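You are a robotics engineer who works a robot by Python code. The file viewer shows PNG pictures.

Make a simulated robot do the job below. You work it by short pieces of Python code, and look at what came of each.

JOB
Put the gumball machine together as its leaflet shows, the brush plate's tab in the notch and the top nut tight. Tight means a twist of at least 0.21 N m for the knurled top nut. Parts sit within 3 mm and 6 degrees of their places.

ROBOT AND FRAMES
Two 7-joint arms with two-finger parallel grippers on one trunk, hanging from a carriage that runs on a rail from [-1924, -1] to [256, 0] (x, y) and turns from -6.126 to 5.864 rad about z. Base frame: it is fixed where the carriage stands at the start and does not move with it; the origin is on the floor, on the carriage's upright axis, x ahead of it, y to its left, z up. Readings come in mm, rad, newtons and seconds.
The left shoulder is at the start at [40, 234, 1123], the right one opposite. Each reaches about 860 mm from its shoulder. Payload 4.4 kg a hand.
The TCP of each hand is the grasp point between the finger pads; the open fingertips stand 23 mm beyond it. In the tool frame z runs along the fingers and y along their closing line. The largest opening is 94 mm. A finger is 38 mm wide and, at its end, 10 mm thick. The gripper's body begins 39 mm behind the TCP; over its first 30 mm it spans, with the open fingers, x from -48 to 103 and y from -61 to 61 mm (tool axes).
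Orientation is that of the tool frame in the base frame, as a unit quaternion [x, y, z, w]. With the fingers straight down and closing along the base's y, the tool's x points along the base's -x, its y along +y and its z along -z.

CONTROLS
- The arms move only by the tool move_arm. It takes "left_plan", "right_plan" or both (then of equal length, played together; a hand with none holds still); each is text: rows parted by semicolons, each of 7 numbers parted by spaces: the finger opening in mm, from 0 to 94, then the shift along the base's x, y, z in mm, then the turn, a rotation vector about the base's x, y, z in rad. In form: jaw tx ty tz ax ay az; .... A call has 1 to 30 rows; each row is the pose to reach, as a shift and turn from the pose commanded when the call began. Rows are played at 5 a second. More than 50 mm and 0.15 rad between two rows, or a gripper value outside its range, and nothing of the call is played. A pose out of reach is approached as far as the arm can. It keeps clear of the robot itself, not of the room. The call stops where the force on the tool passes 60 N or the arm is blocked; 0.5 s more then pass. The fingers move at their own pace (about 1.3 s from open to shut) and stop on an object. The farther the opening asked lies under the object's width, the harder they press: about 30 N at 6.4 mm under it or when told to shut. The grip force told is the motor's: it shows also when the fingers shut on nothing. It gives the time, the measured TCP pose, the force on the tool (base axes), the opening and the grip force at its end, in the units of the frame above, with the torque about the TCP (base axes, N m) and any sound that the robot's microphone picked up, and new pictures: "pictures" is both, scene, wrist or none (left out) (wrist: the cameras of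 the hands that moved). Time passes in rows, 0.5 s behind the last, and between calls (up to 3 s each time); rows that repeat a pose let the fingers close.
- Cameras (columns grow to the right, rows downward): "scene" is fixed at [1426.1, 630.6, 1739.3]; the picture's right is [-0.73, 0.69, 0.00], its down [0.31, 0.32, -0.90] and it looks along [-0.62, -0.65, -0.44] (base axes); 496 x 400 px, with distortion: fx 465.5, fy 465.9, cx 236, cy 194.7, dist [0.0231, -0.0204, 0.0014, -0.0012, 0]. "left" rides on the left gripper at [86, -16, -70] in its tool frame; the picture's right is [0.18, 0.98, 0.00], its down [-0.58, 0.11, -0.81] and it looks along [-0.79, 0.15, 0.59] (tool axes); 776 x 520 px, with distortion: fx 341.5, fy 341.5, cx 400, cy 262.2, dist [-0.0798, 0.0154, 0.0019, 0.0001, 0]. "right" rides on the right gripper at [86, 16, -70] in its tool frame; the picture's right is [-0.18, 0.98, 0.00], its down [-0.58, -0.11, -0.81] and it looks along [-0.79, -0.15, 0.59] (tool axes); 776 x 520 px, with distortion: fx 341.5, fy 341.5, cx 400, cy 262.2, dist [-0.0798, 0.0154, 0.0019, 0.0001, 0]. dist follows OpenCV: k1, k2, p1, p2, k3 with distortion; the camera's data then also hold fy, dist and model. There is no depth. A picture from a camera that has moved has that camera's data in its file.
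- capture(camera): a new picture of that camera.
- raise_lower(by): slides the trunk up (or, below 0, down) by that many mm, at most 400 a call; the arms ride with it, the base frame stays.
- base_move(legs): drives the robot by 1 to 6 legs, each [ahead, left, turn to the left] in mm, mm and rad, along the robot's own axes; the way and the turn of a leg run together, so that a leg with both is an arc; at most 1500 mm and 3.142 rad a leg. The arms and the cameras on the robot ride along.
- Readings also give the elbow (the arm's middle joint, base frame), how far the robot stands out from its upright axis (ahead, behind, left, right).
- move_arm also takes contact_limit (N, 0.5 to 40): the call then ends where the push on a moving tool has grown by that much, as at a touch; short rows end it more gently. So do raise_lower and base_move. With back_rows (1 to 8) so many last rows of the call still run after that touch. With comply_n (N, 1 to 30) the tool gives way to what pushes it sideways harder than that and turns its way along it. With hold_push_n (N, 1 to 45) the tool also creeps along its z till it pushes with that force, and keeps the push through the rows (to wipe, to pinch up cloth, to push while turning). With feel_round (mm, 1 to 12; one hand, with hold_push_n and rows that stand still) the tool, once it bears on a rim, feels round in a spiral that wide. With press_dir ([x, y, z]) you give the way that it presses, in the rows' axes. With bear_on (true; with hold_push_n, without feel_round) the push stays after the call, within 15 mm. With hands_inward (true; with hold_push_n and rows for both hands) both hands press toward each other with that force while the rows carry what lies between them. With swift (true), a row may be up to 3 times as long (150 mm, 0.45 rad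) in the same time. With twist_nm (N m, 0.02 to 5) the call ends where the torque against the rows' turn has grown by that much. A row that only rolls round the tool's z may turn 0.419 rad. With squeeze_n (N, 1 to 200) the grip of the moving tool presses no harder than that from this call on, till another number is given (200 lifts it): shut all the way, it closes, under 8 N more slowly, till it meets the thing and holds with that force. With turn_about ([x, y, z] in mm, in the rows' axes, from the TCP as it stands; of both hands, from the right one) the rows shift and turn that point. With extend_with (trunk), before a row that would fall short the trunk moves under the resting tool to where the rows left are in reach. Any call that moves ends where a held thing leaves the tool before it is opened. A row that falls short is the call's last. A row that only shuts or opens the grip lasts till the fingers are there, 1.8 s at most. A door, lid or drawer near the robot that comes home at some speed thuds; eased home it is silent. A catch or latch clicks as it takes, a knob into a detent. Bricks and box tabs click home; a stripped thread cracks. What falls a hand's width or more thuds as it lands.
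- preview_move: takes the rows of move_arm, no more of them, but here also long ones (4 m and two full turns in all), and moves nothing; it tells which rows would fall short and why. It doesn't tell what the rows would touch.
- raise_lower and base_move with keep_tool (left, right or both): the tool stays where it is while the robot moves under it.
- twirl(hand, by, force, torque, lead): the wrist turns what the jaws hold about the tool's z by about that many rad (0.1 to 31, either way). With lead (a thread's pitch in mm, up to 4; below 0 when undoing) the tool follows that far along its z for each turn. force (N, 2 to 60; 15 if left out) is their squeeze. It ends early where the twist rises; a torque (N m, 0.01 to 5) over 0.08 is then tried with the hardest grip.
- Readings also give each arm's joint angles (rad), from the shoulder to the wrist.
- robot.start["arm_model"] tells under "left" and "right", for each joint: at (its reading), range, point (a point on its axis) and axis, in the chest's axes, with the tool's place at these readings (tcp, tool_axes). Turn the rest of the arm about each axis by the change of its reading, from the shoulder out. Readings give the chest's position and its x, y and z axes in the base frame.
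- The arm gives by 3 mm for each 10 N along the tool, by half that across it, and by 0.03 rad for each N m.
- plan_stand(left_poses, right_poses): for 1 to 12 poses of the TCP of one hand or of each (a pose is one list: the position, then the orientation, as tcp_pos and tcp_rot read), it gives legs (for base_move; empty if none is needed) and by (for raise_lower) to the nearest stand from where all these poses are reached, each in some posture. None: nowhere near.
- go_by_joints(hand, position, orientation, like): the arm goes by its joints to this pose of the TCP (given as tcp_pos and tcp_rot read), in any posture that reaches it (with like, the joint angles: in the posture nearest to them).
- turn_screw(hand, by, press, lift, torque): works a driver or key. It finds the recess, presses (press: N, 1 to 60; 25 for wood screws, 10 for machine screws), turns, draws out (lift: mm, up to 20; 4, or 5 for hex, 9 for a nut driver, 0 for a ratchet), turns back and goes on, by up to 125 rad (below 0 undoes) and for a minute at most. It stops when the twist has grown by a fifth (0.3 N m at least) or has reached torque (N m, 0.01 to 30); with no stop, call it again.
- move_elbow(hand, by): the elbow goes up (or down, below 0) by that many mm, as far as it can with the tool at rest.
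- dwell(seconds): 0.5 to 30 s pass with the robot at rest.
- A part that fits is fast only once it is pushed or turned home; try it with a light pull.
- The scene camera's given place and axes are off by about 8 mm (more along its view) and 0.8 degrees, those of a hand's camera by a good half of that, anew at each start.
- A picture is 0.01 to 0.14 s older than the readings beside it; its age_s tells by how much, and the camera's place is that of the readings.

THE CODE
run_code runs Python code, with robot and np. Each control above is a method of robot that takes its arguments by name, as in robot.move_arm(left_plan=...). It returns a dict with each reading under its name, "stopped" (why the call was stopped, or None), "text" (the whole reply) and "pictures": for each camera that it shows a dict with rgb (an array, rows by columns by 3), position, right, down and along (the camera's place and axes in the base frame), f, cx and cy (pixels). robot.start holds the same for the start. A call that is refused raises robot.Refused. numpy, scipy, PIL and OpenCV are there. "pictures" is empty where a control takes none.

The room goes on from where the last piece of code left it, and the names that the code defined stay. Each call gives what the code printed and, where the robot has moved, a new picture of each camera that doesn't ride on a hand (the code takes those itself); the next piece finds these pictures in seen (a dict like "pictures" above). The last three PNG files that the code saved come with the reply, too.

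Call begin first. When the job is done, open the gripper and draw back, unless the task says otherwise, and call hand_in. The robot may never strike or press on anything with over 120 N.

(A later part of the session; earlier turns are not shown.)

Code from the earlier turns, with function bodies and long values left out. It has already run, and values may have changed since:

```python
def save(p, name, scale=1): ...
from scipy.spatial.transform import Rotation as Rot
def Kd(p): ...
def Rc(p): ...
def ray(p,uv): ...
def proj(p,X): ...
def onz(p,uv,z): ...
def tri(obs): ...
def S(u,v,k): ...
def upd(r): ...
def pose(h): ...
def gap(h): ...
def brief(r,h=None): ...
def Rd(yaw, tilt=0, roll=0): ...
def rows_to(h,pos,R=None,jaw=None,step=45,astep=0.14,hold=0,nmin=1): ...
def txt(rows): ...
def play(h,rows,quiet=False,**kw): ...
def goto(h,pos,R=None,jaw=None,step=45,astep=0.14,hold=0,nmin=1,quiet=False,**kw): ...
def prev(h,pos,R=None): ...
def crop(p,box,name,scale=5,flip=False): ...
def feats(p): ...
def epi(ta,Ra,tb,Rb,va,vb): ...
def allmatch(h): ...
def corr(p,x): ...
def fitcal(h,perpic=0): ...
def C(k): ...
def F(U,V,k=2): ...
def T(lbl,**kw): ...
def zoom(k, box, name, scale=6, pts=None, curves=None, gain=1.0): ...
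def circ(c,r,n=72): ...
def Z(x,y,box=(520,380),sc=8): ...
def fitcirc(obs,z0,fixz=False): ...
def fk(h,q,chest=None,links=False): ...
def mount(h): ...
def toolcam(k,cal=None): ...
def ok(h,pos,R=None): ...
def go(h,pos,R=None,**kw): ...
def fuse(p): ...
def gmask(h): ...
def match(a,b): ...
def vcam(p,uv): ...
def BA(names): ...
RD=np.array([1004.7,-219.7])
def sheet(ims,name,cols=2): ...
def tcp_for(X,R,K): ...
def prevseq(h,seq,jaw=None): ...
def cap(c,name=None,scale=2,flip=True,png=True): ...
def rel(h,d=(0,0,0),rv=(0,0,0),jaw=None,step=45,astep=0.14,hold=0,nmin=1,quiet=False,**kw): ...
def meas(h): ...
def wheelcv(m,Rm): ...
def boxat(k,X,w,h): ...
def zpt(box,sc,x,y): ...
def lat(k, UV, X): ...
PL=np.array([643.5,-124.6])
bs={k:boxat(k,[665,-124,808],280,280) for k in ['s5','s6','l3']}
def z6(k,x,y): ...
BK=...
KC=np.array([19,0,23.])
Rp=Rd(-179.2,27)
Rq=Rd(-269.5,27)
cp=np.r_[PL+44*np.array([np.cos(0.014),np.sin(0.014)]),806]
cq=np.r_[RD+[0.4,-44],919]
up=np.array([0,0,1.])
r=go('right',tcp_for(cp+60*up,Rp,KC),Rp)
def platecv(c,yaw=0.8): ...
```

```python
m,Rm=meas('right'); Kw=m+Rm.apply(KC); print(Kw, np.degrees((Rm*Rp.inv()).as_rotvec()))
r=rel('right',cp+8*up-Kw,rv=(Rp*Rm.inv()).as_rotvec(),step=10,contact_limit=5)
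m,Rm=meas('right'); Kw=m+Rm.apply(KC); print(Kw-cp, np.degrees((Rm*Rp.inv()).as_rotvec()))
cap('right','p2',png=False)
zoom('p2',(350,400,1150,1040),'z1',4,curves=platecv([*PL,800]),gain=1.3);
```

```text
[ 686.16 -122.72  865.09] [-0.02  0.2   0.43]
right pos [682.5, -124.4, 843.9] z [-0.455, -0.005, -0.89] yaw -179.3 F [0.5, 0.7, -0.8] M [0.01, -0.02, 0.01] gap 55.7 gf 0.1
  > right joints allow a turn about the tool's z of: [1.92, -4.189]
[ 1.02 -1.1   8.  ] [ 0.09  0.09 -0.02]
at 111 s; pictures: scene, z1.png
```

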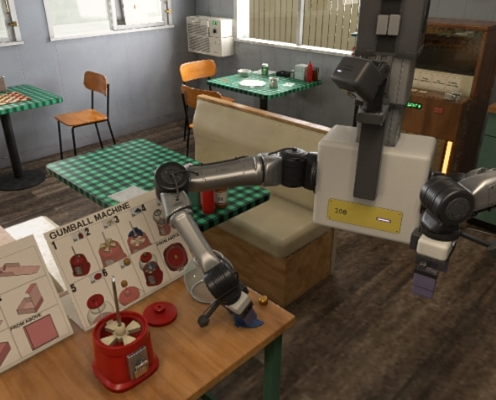

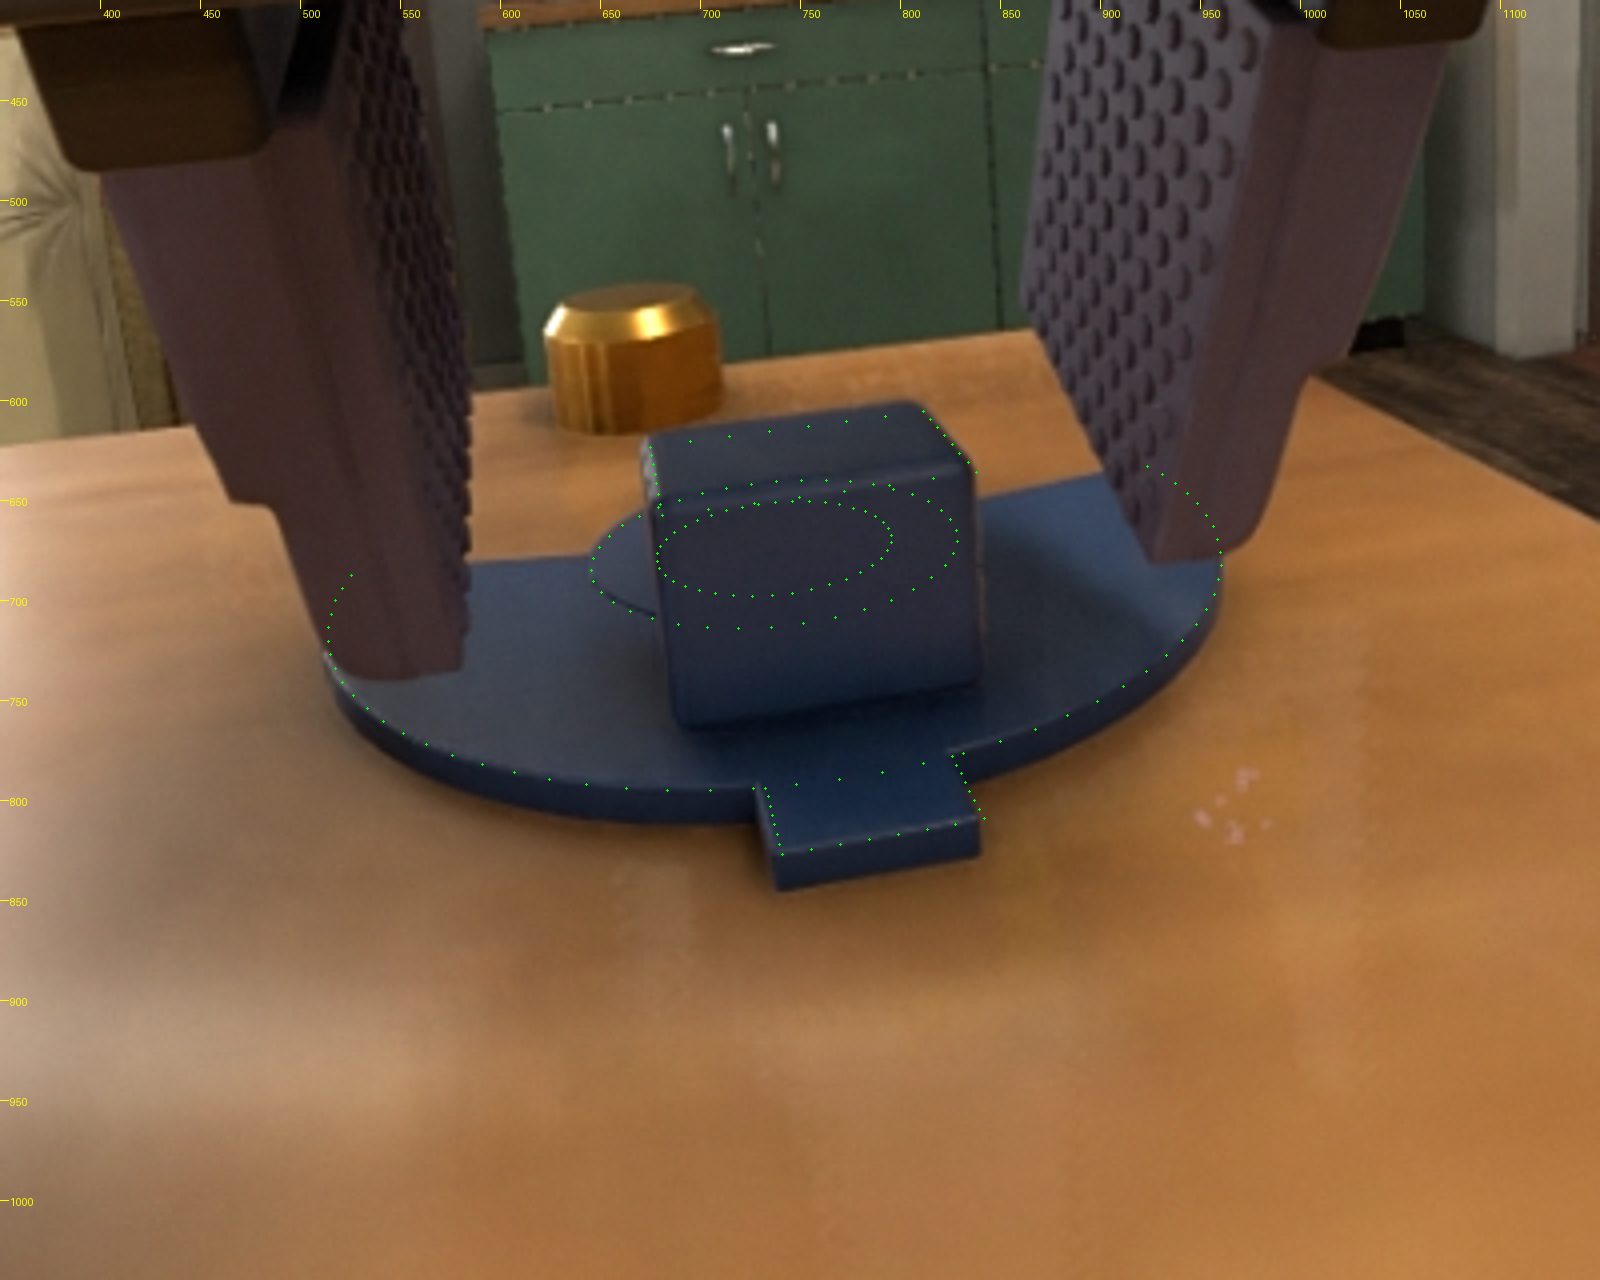

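```python
r=rel('right',[-0.8,0.6,-7],nmin=3,contact_limit=4)
r=rel('right',jaw=35,hold=1,quiet=True)
r=rel('right',jaw=0,hold=2,squeeze_n=30)
m,Rm=meas('right'); Kw=m+Rm.apply(KC); print(Kw-cp, np.degrees((Rm*Rp.inv()).as_rotvec()))
cap('right','p3',png=False)
KP=Rm.inv().apply(np.r_[PL,800]-m); RPt=Rm.inv(); print(KP)
def plate_t(): return [KP+RPt.apply(c) for c in platecv([0,0,0])]
a=zoom(toolcam('p3'),(450,480,1050,880),'z1',5,curves=plate_t(),gain=1.5)
r=rel('right',[0,0,40],step=10)
cap('right','p4',png=False)
b=zoom(toolcam('p4'),(450,480,1050,880),'z1',5,curves=plate_t(),gain=1.5)
sheet([a,b],'z1',1)
```

```text
right pos [681.9, -123.8, 836.4] z [-0.457, -0.005, -0.89] yaw -179.3 F [-0.4, 0.5, 0.8] M [0.0, -0.03, -0.02] gap 55.7 gf 0.1
  > right joints allow a turn about the tool's z of: [1.92, -4.189]
right pos [681.8, -123.9, 836.5] z [-0.451, 0.0, -0.892] yaw -178.9 F [0.0, -0.6, 0.5] M [0.02, 0.01, 0.01] gap 26.7 gf 29.9
  > right joints allow a turn about the tool's z of: [1.92, -4.189]
[0.12 0.19 0.83] [ 0.45 -0.17 -0.06]
[-17.29   0.29  49.01]
right pos [681.7, -124.2, 877.5] z [-0.453, -0.005, -0.891] yaw -179.2 F [-0.5, 0.2, -0.5] M [-0.04, 0.02, 0.0] gap 26.7 gf 30.1
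  > right joints allow a turn about the tool's z of: [1.92, -4.189]
at 116 s; pictures: scene, z1.png
```

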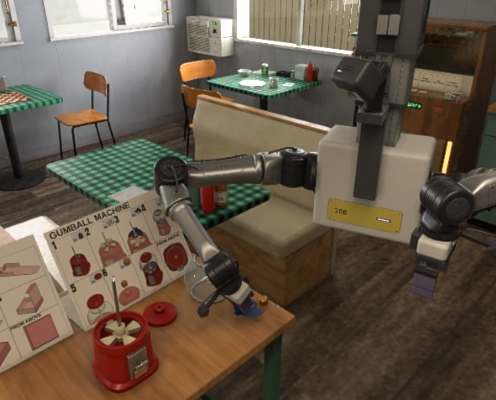

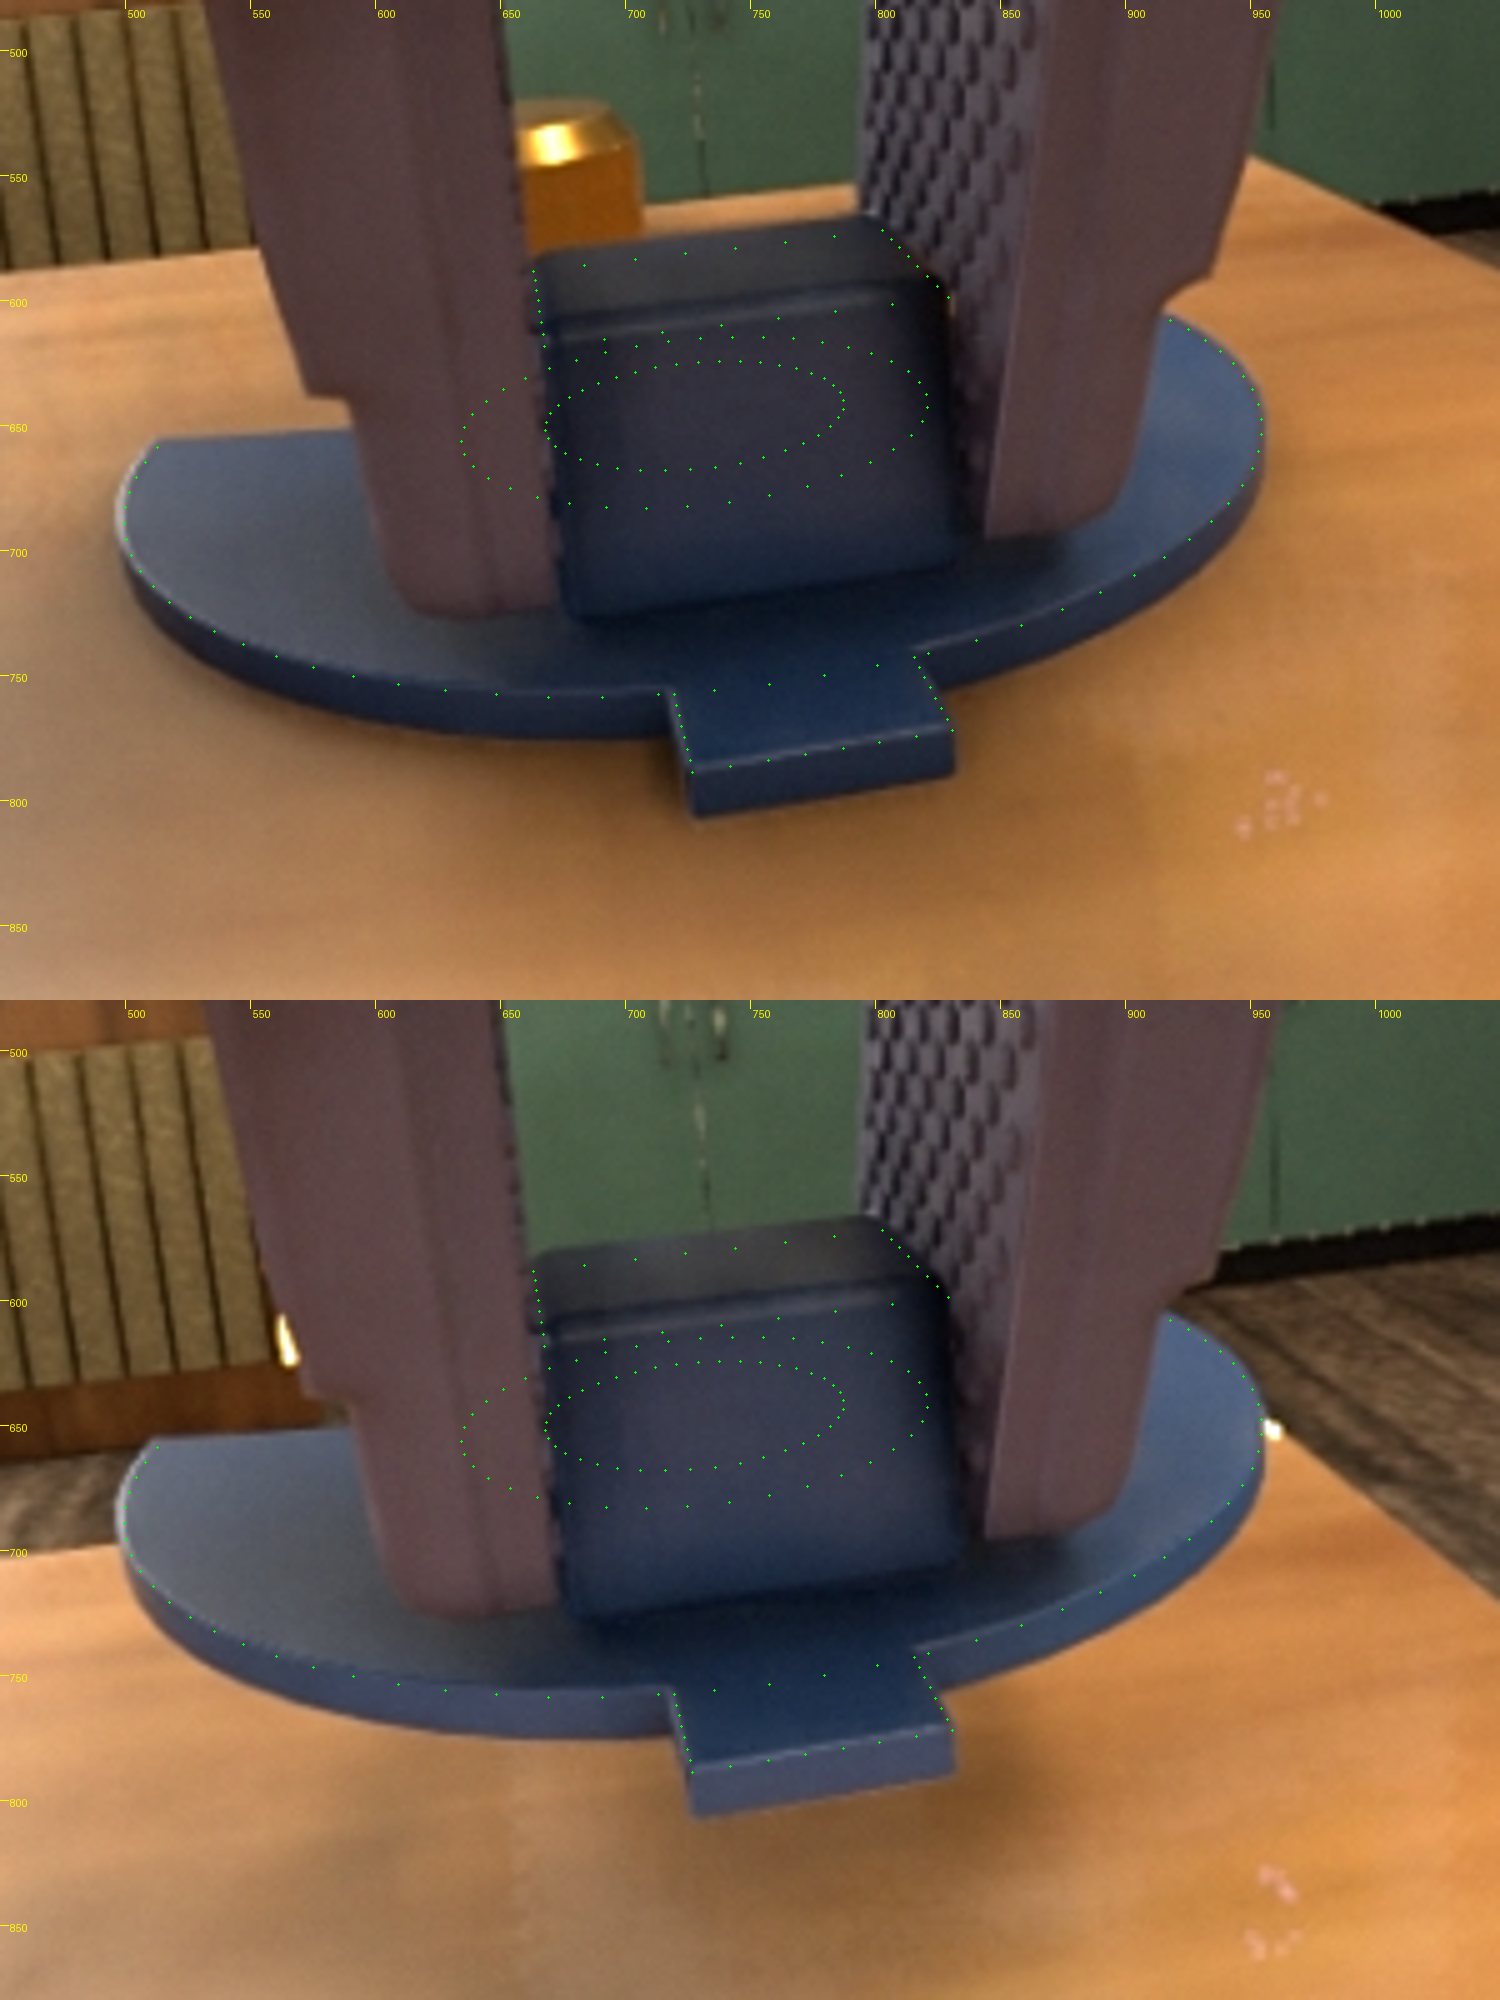

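```python
Rg=RPt.inv(); Rq=Rot.from_euler('z',-90.3,degrees=True)*Rg
r=rel('right',[0,0,265],step=40)
r=go('right',tcp_for([850,-200,1105],Rq,KP),Rq,astep=0.1); print(r['right_elbow'],r['right_joint angles'])
r=go('right',tcp_for([*RD,1100],Rq,KP),Rq,step=25); print(r['right_elbow'],r['right_joint angles'])
m,Rm=meas('right'); print(m+Rm.apply(KP))
cap('right','p5',2)
for pos,R in [([860,-50,1130],Rd(-75,20)),([860,-50,1130],Rd(-65,20)),([840,-50,1060],Rd(-65,10)),([840,-50,1060],Rd(-75,10))]:
    print(ok('left',pos,R))
```

```text
right pos [680.1, -125.8, 1142.4] z [-0.451, -0.003, -0.892] yaw -179.1 F [-0.5, 0.0, 0.5] M [0.03, 0.0, -0.01] gap 26.7 gf 29.7
  > right joints allow a turn about the tool's z of: [1.92, -4.538]
right pos [853.3, -237.0, 1139.5] z [0.005, 0.453, -0.892] yaw 90.5 F [0.5, 0.6, -0.2] M [0.0, 0.04, 0.02] gap 26.7 gf 30.0
  > right joints allow a turn about the tool's z of: [0.698, -5.236]
[590.2, -502.6, 1234.9] [2.234, 1.302, -2.054, 1.712, -1.035, 1.388, 2.285]
right pos [1003.4, -257.0, 1136.3] z [0.001, 0.455, -0.89] yaw 90.9 F [-0.3, 0.7, 0.1] M [-0.01, 0.02, -0.01] gap 26.7 gf 30.4
  > right joints allow a turn about the tool's z of: [1.222, -4.887]
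[684.5, -395.9, 1250.3] [1.984, 0.927, -2.032, 0.915, -0.852, 1.487, 1.84]
[1002.1  -219.   1099.83]
True
True
True
True
at 123 s; pictures: scene, p5.png
```

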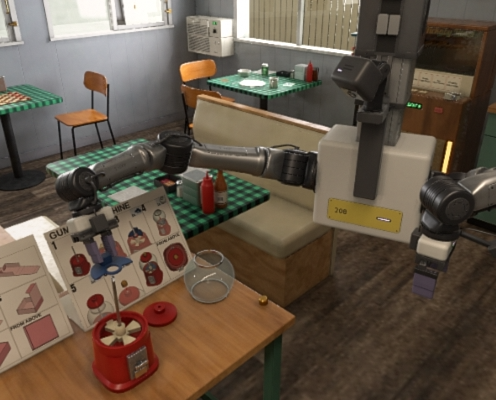

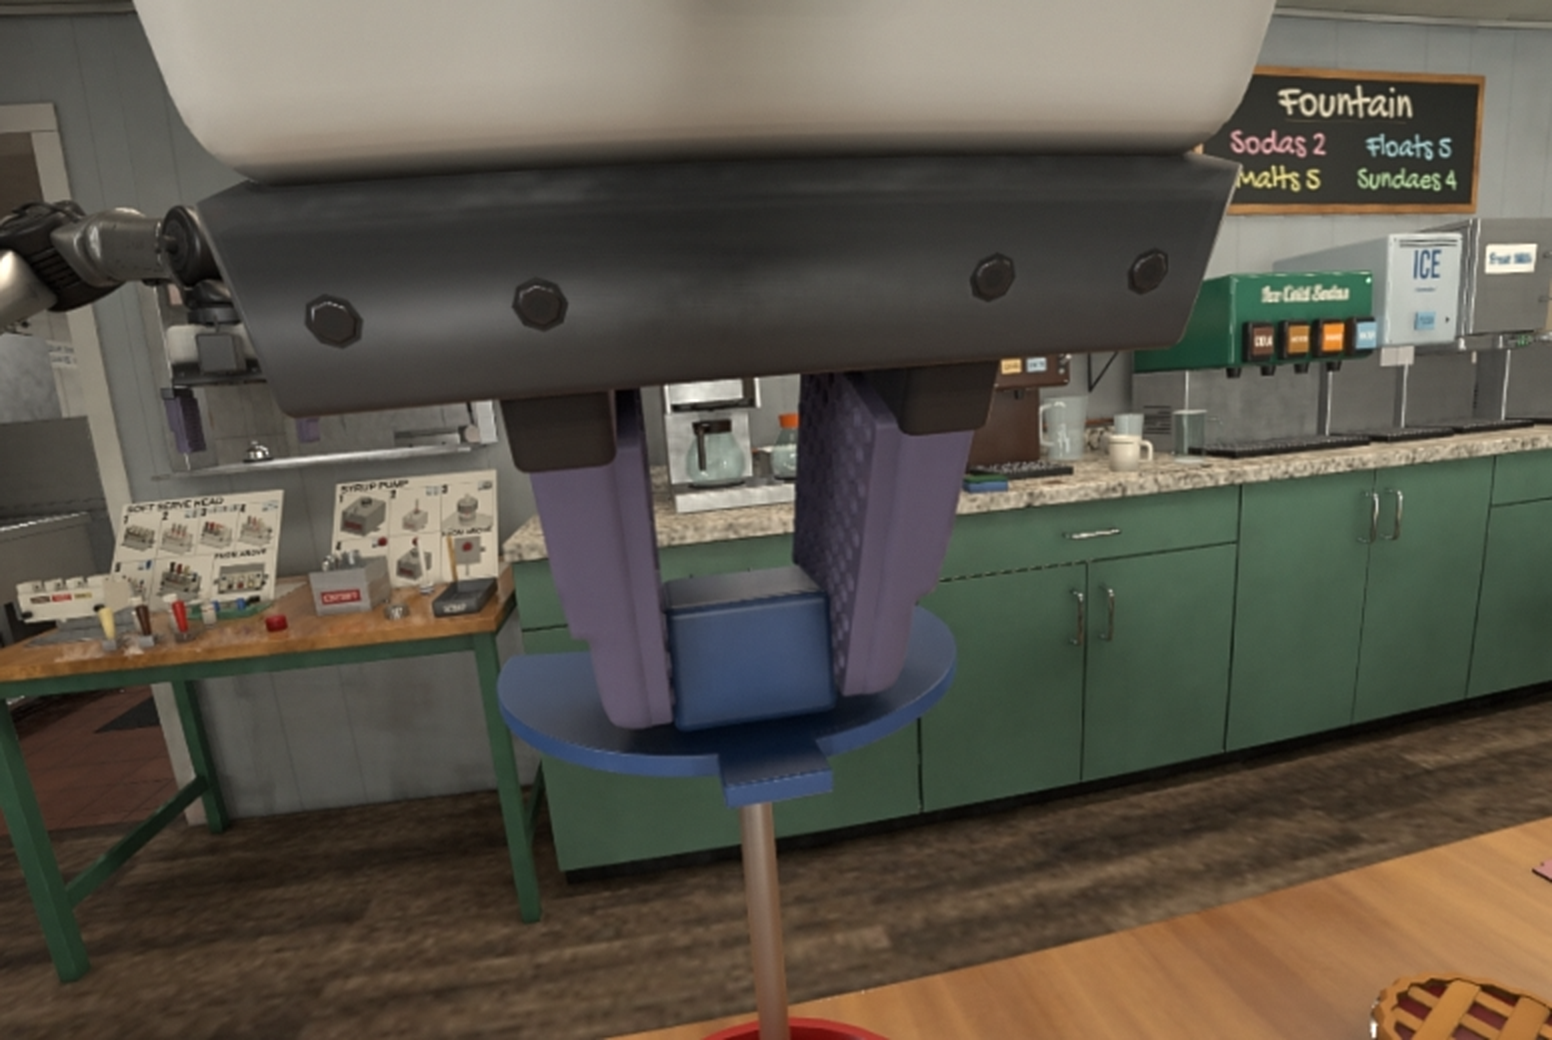

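```python
r=go('left',[870,-70,1130],Rd(-62,20)); print(r['left_joint angles'])
r=rel('right',[2.7,-0.5,-3],rv=(Rq*Rm.inv()).as_rotvec())
r=rel('right',[0,0,-45],step=4,contact_limit=4)
m,Rm=meas('right'); print(m+Rm.apply(KP))
def plate_w(m,Rm): return [m+Rm.apply(c) for c in plate_t()]
cap('left','p6',png=False)
zoom('p6',boxat('p6',[*RD,1075],400,360),'z1',7,curves=plate_w(m,Rm),pts=[[*RD,z] for z in (1020,1040,1060,1081)]);
```

```text
PREVIEW [870, -70, 1130] left hand would fall short: row 11 (row 11: joint 2 at its end (1 is at the shoulder); short by 15.0 mm and 0.017 rad; no clear posture reaches the last pose from here; it does with the tool turned by [-0.087, -0.244, 0.07] rad about the base axes; with extend_with the robot looks for a place from which the rows are in reach)
Traceback (most recent call last):
  File "code45", line 2, in <module>
    r=go('left',[870,-70,1130],Rd(-62,20)); print(r['left_joint angles'])
  File "code19", line 8, in go
    assert ok(h,pos,R)
           ~~^^^^^^^^^
AssertionError
at 123 s; pictures: scene
```

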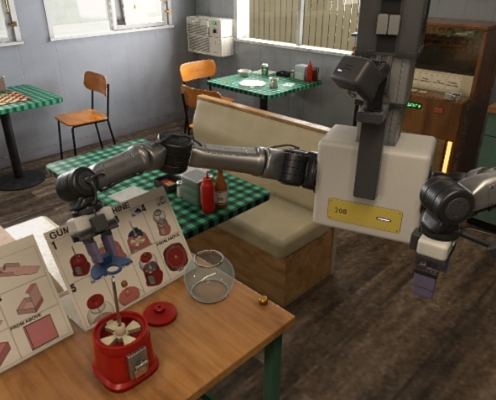

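```python
r=go('left',[860,-50,1130],Rd(-62,22)); print(r['left_joint angles'])
r=rel('right',[2.7,-0.5,-3],rv=(Rq*Rm.inv()).as_rotvec())
r=rel('right',[0,0,-45],step=4,contact_limit=4)
m,Rm=meas('right'); print(m+Rm.apply(KP))
def plate_w(m,Rm): return [m+Rm.apply(c) for c in plate_t()]
cap('left','p6',png=False)
zoom('p6',boxat('p6',[*RD,1075],400,360),'z1',7,curves=plate_w(m,Rm),pts=[[*RD,z] for z in (1020,1040,1060,1081)]);
```

```text
left pos [857.6, -49.7, 1127.9] z [0.172, -0.335, -0.926] yaw -62.0 F [0.1, -0.2, 0.2] M [0.04, -0.02, 0.01] gap 94.0 gf 0.1
  > left joints allow a turn about the tool's z of: [5.76, -0.349]
[1.963, -0.365, -1.969, 0.775, -0.764, 1.136, 2.702]
right pos [1004.5, -256.4, 1133.2] z [0.002, 0.455, -0.89] yaw 90.7 F [-0.3, -0.1, -0.1] M [-0.02, 0.01, -0.03] gap 26.7 gf 29.9
  > right joints allow a turn about the tool's z of: [1.222, -4.887]
right pos [1005.4, -256.1, 1088.2] z [0.002, 0.455, -0.89] yaw 90.7 F [0.1, 0.4, -0.3] M [0.01, 0.0, 0.03] gap 26.7 gf 30.0
  > right joints allow a turn about the tool's z of: [1.222, -4.887]
[1004.95 -218.7  1052.15]
at 129 s; pictures: scene, z1.png
```

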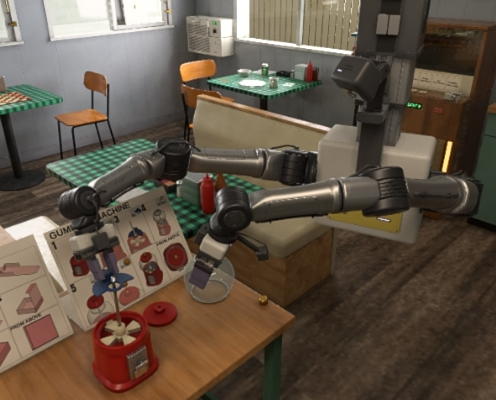

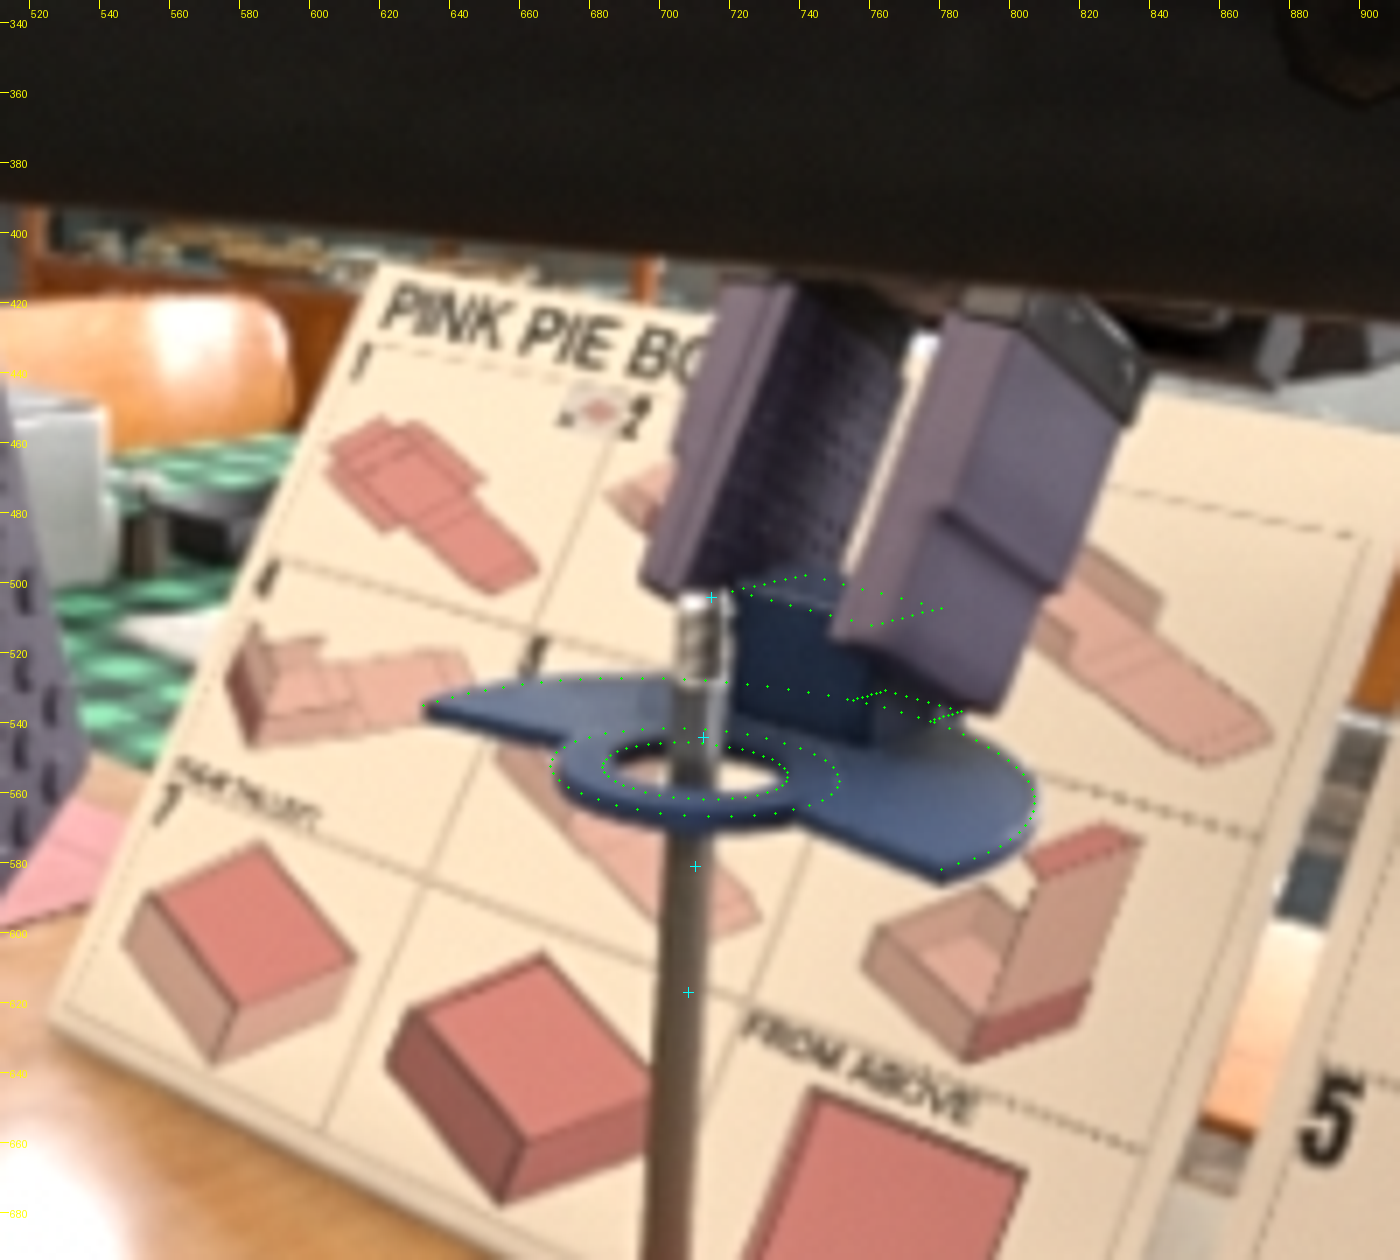

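```python
r=rel('right',[0,-0.3,-109],step=4,contact_limit=4); print(r['right_elbow'],r['right_joint angles'])
m,Rm=meas('right'); print(m+Rm.apply(KP))
r=go('left',[850,-50,1070],Rd(-62,8)); print(r['left_joint angles'])
cap('left','p7',png=False); cap('right','p8',png=False)
basecv=[circ([*RD,936.5],12,30),circ([*RD,917.5],51.7,100),circ([*RD,924.7],66.5,100)]
zoom('p7',boxat('p7',[*RD,935],320,260),'z1',10,curves=plate_w(m,Rm)+basecv);
zoom('p8',(400,400,1100,1040),'z2',4,curves=plate_w(m,Rm)+basecv,gain=1.3);
```

```text
right pos [1006.1, -256.5, 978.6] z [0.002, 0.455, -0.89] yaw 90.7 F [0.2, 0.6, -0.4] M [0.03, -0.01, -0.02] gap 26.7 gf 29.8
  > right joints allow a turn about the tool's z of: [1.396, -4.712]
[692.5, -400.3, 1189.2] [1.705, 0.958, -2.007, 0.96, -0.841, 1.236, 1.735]
[1005.05 -219.37  943.03]
PREVIEW [850, -50, 1070] left hand would fall short: row 2 (row 2: joint 2 at its end (1 is at the shoulder); short by 23.0 mm and 0.105 rad; no clear posture reaches the last pose from here; it does with the tool turned by [-0.07, -0.244, 0.017] rad about the base axes; with extend_with the robot looks for a place from which the rows are in reach)
Traceback (most recent call last):
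  File "code47", line 4, in <module>
    r=go('left',[850,-50,1070],Rd(-62,8)); print(r['left_joint angles'])
  File "code19", line 8, in go
    assert ok(h,pos,R)
           ~~^^^^^^^^^
AssertionError
at 135 s; pictures: scene
```

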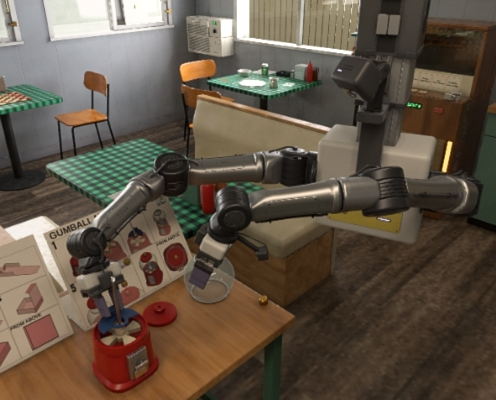

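```python
def first_ok(h,cands):
    for pos,R in cands:
        rows=rows_to(h,pos,R)
        if 'every row is in reach' in robot.preview_move(**{h+'_plan':txt(rows[:30])})['text']: return pos,R
    raise Exception('none reachable')
r=go('left',*first_ok('left',[([850,-45,1040],Rd(-64,15)),([850,-35,1040],Rd(-64,18)),([850,-30,1060],Rd(-64,20))])); print(r['left_joint angles'])
cap('left','p7',png=False); cap('right','p8',png=False)
basecv=[circ([*RD,936.5],12,30),circ([*RD,917.5],51.7,100),circ([*RD,924.7],66.5,100)]
zoom('p7',boxat('p7',[*RD,935],320,260),'z1',10,curves=plate_w(m,Rm)+basecv);
zoom('p8',(400,400,1100,1040),'z2',4,curves=plate_w(m,Rm)+basecv,gain=1.3);
```

```text
left pos [850.4, -44.9, 1040.4] z [0.114, -0.233, -0.966] yaw -64.1 F [-0.8, 0.0, 0.5] M [-0.01, 0.01, 0.01] gap 94.0 gf 0.0
  > left joints allow a turn about the tool's z of: [5.76, -0.175]
[1.857, -0.405, -2.068, 0.791, -0.827, 1.119, 2.691]
at 136 s; pictures: scene, z1.png, z2.png
```

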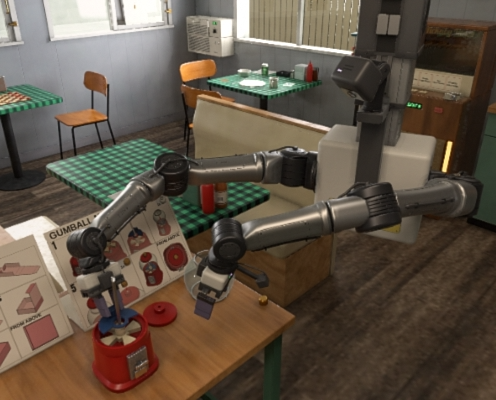

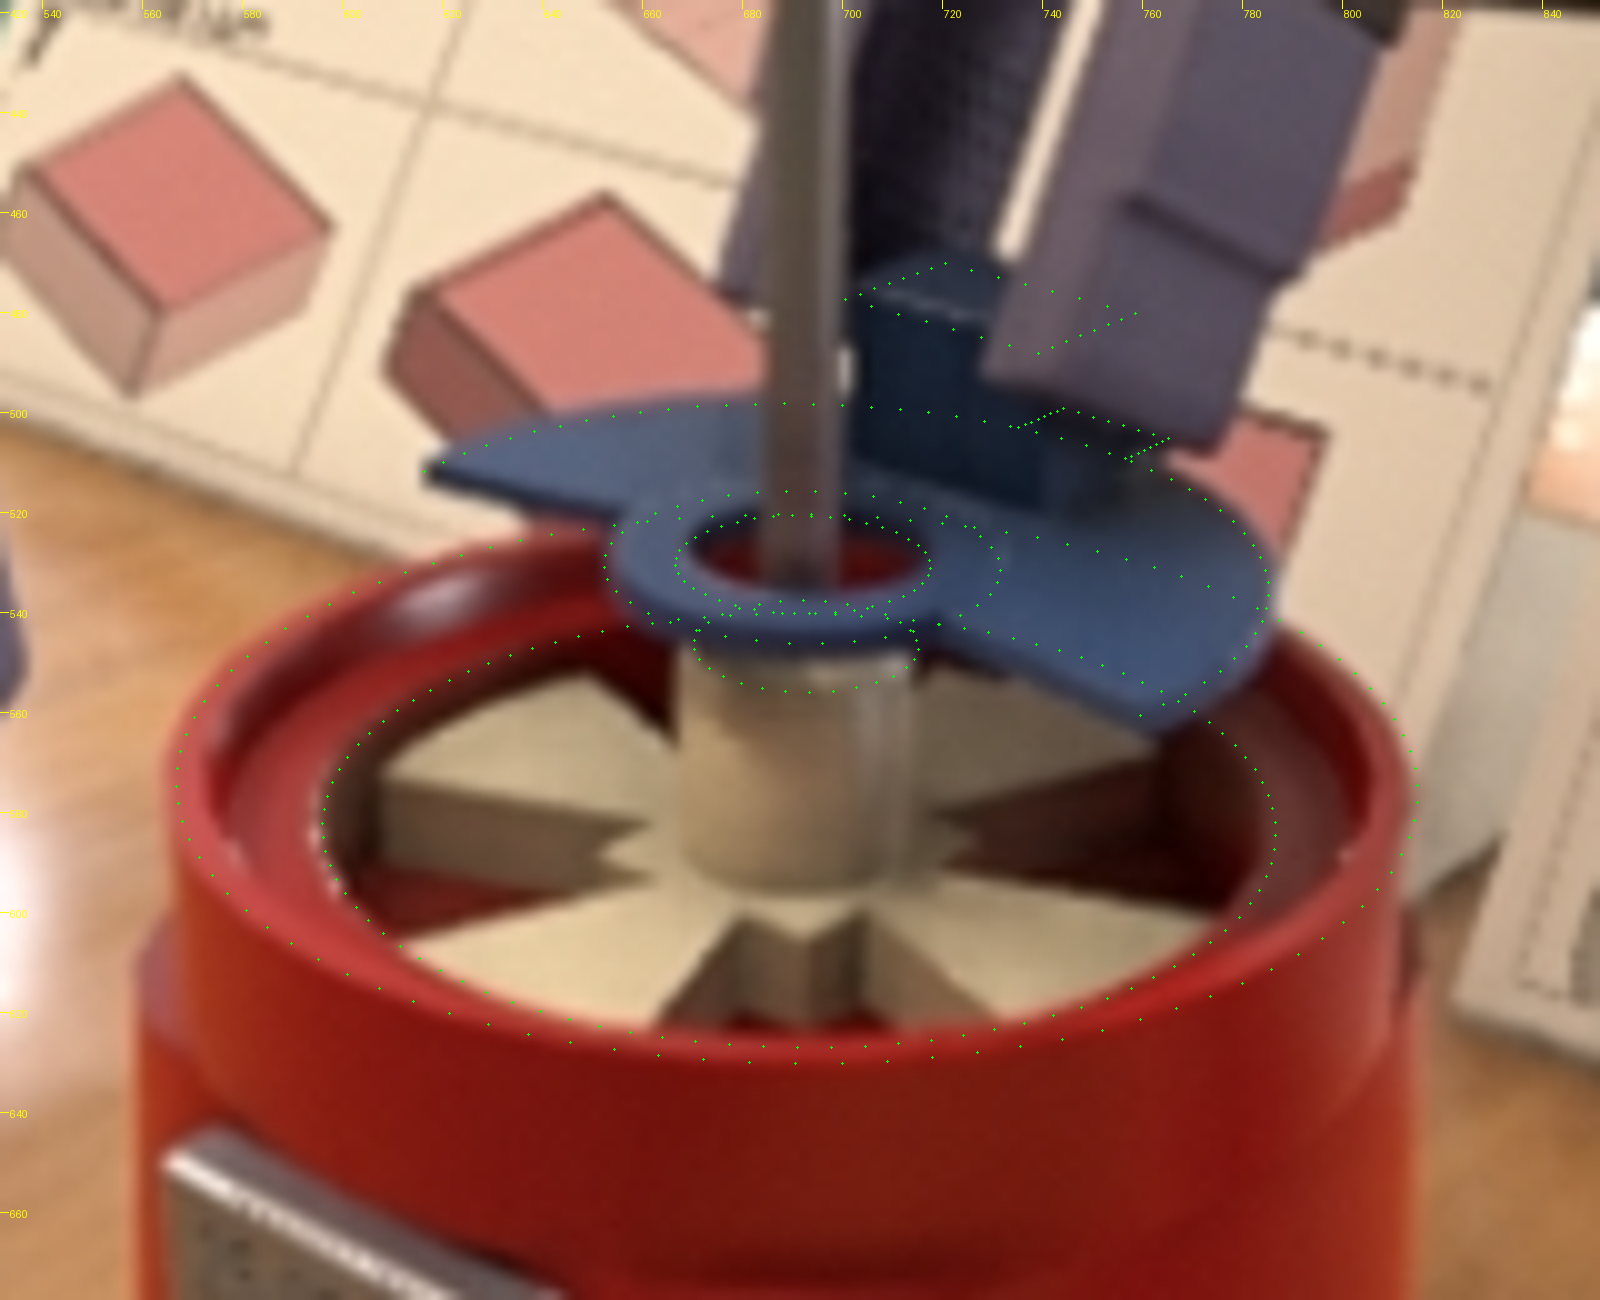

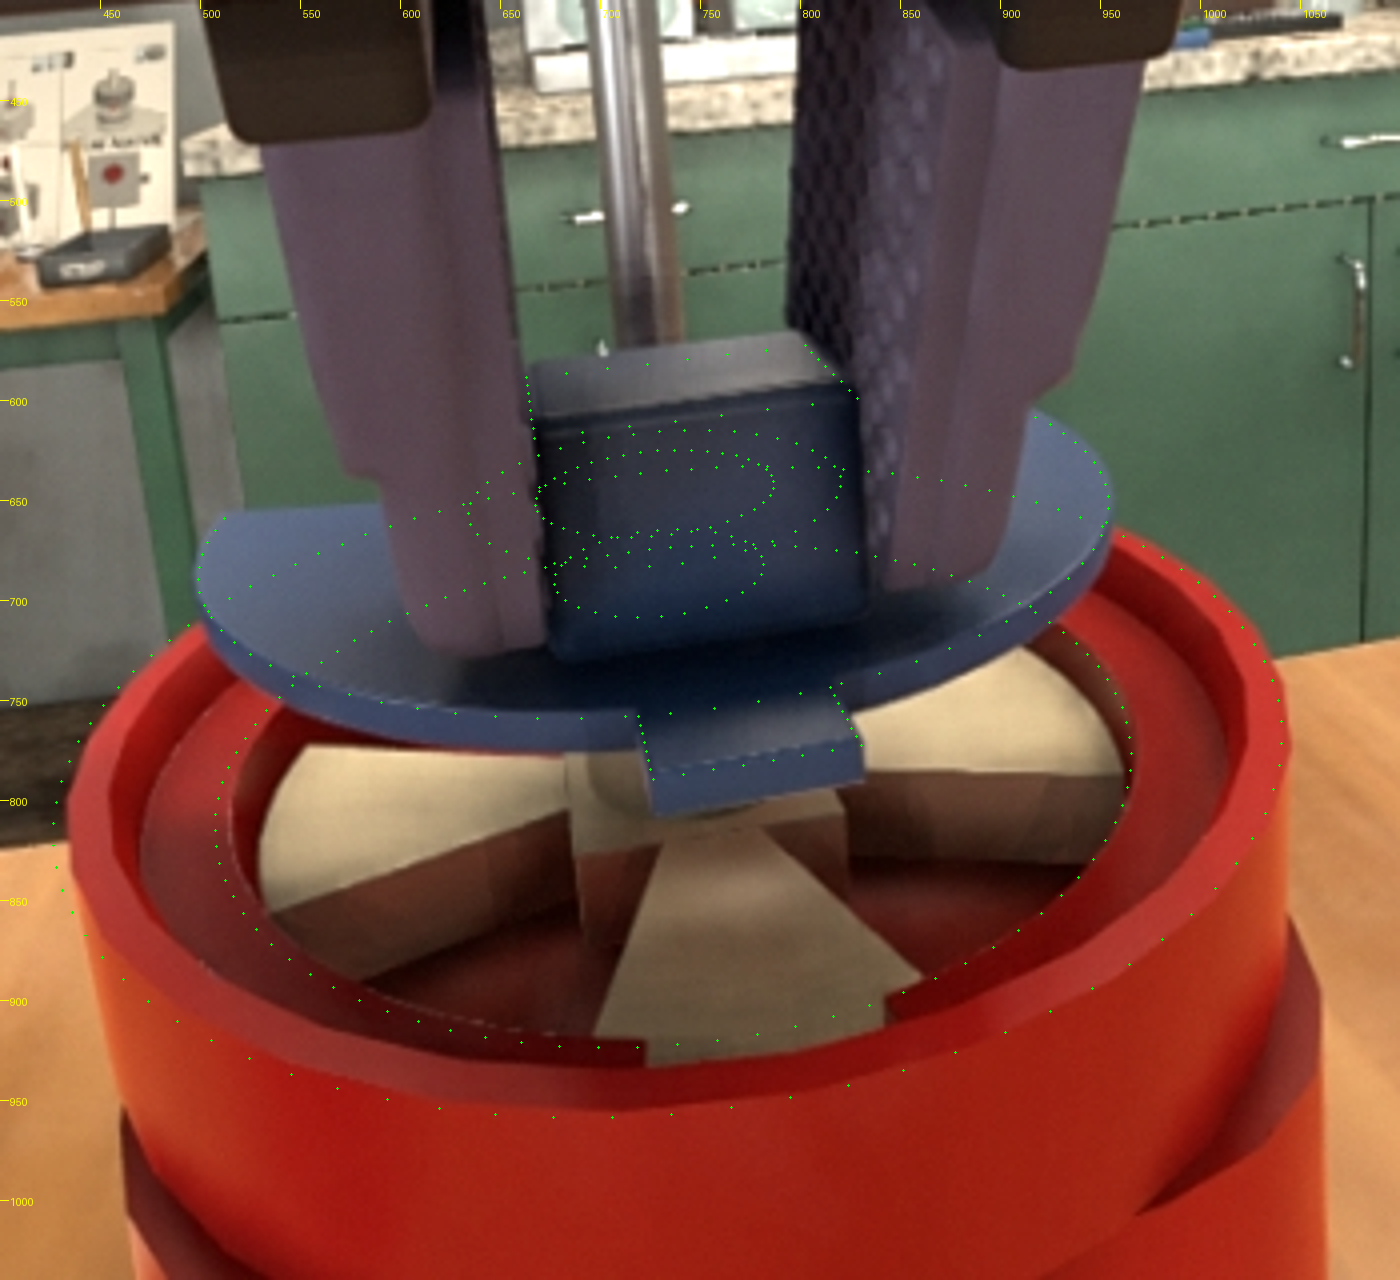

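```python
r=rel('right',[1.2,0,-1])
r=rel('right',[0,0,-20],step=1,contact_limit=3,hold=2)
m,Rm=meas('right'); print(m+Rm.apply(KP))
cap('left','p9',png=False); cap('right','p10',png=False)
zoom('p9',boxat('p9',[*RD,935],320,260),'z1',8);
zoom('p10',(400,400,1100,1040),'z2',3,gain=1.3);
```

```text
right pos [1006.7, -257.8, 977.4] z [0.002, 0.455, -0.89] yaw 90.7 F [0.6, -0.4, 0.2] M [0.0, 0.0, 0.01] gap 26.7 gf 29.9
  > right joints allow a turn about the tool's z of: [1.396, -4.712]
right pos [1006.7, -257.3, 957.8] z [0.002, 0.455, -0.89] yaw 90.7 F [-0.5, -0.1, 0.0] M [0.02, -0.03, 0.01] gap 26.7 gf 29.6
  > right joints allow a turn about the tool's z of: [1.396, -4.712]
[1005.87 -219.97  921.59]
at 141 s; pictures: scene, z1.png, z2.png
```

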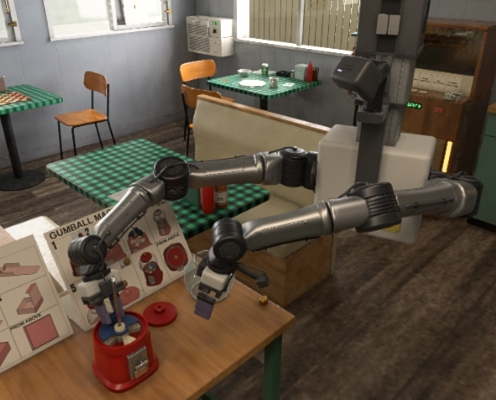

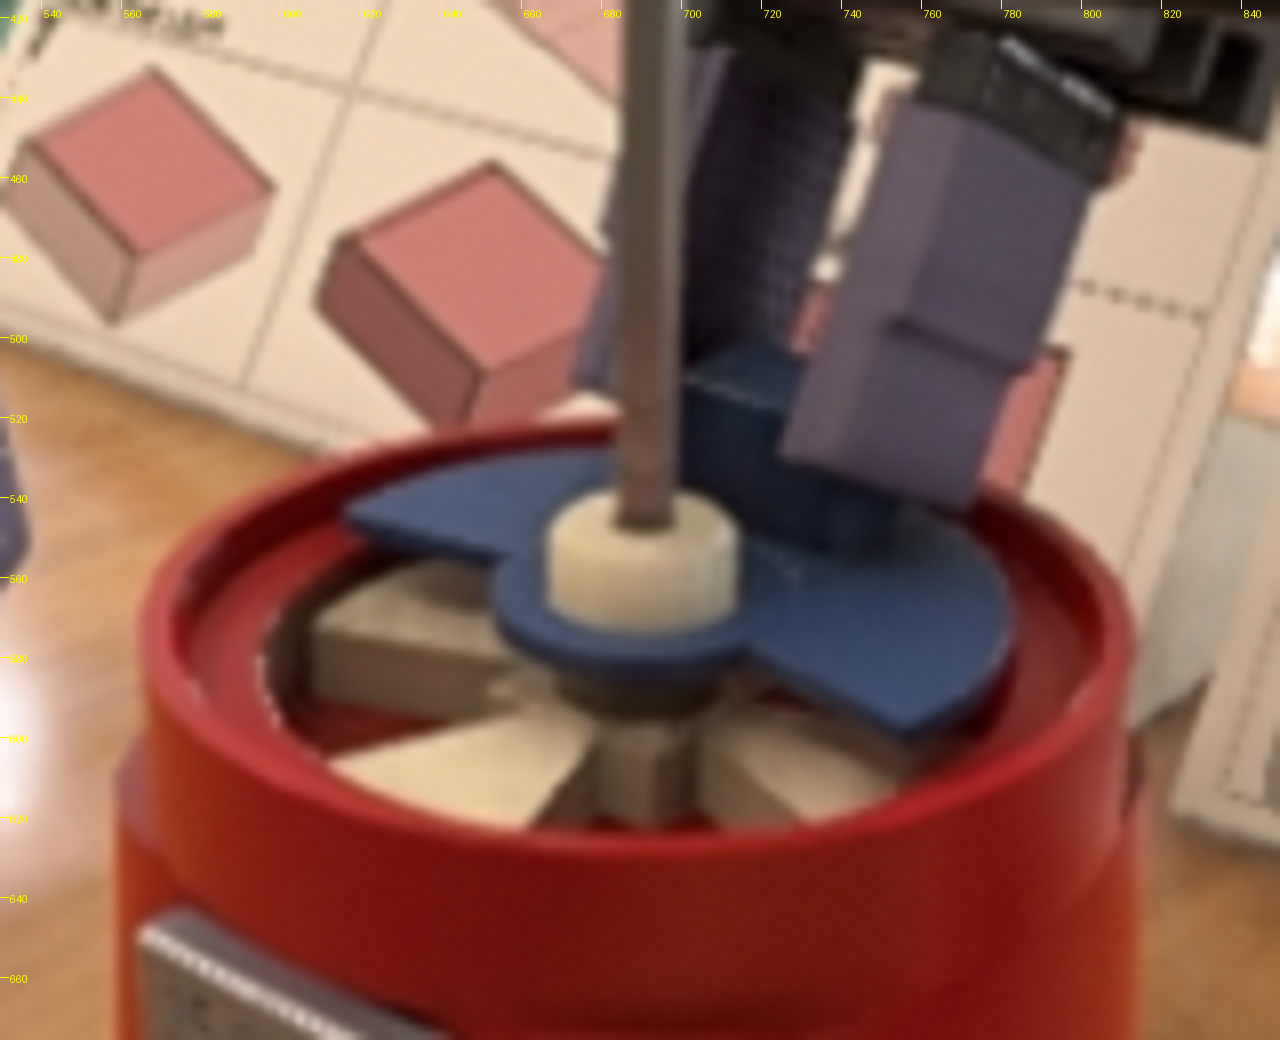

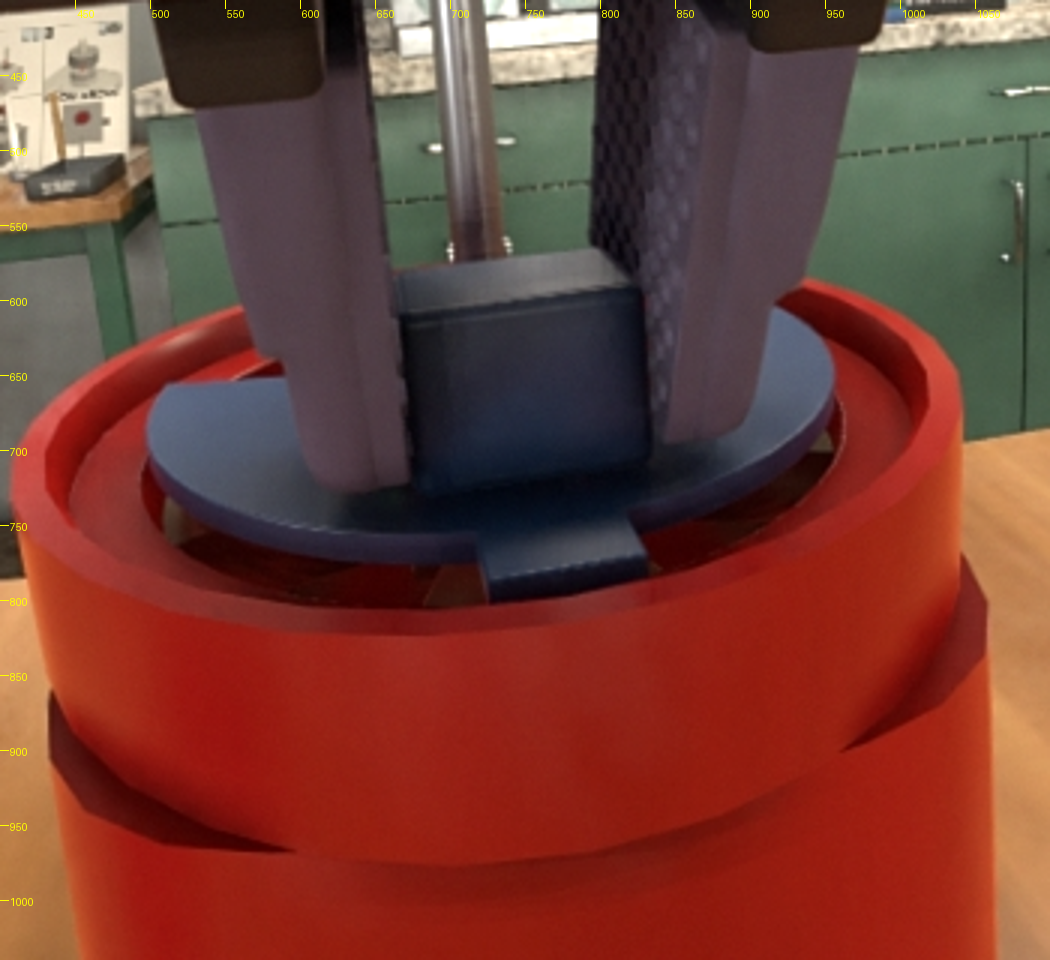

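```python
r=rel('right',[0,0,-13],step=0.8,contact_limit=3.5,hold=2)
m,Rm=meas('right'); print(m+Rm.apply(KP))
cap('left','p11',png=False)
zoom('p11',boxat('p11',[*RD,935],320,260),'z1',8);
```

```text
right pos [1007.2, -256.2, 947.8] z [0.002, 0.455, -0.89] yaw 90.7 F [0.4, 0.0, 0.4] M [0.03, 0.04, -0.01] gap 26.7 gf 30.3
STOPPED: stopped in row 18 (right hand): the force on the tool changed by as much as was asked; the commanded pose now lies on the row's line, as far along as the tool got
  > right joints allow a turn about the tool's z of: [1.396, -4.712]
  > stopped in row 18 (right hand): the force on the tool changed by as much as was asked; the commanded pose now lies on the row's line, as far along as the tool got
[1006.2  -219.26  911.72]
at 145 s; pictures: scene, z1.png
```

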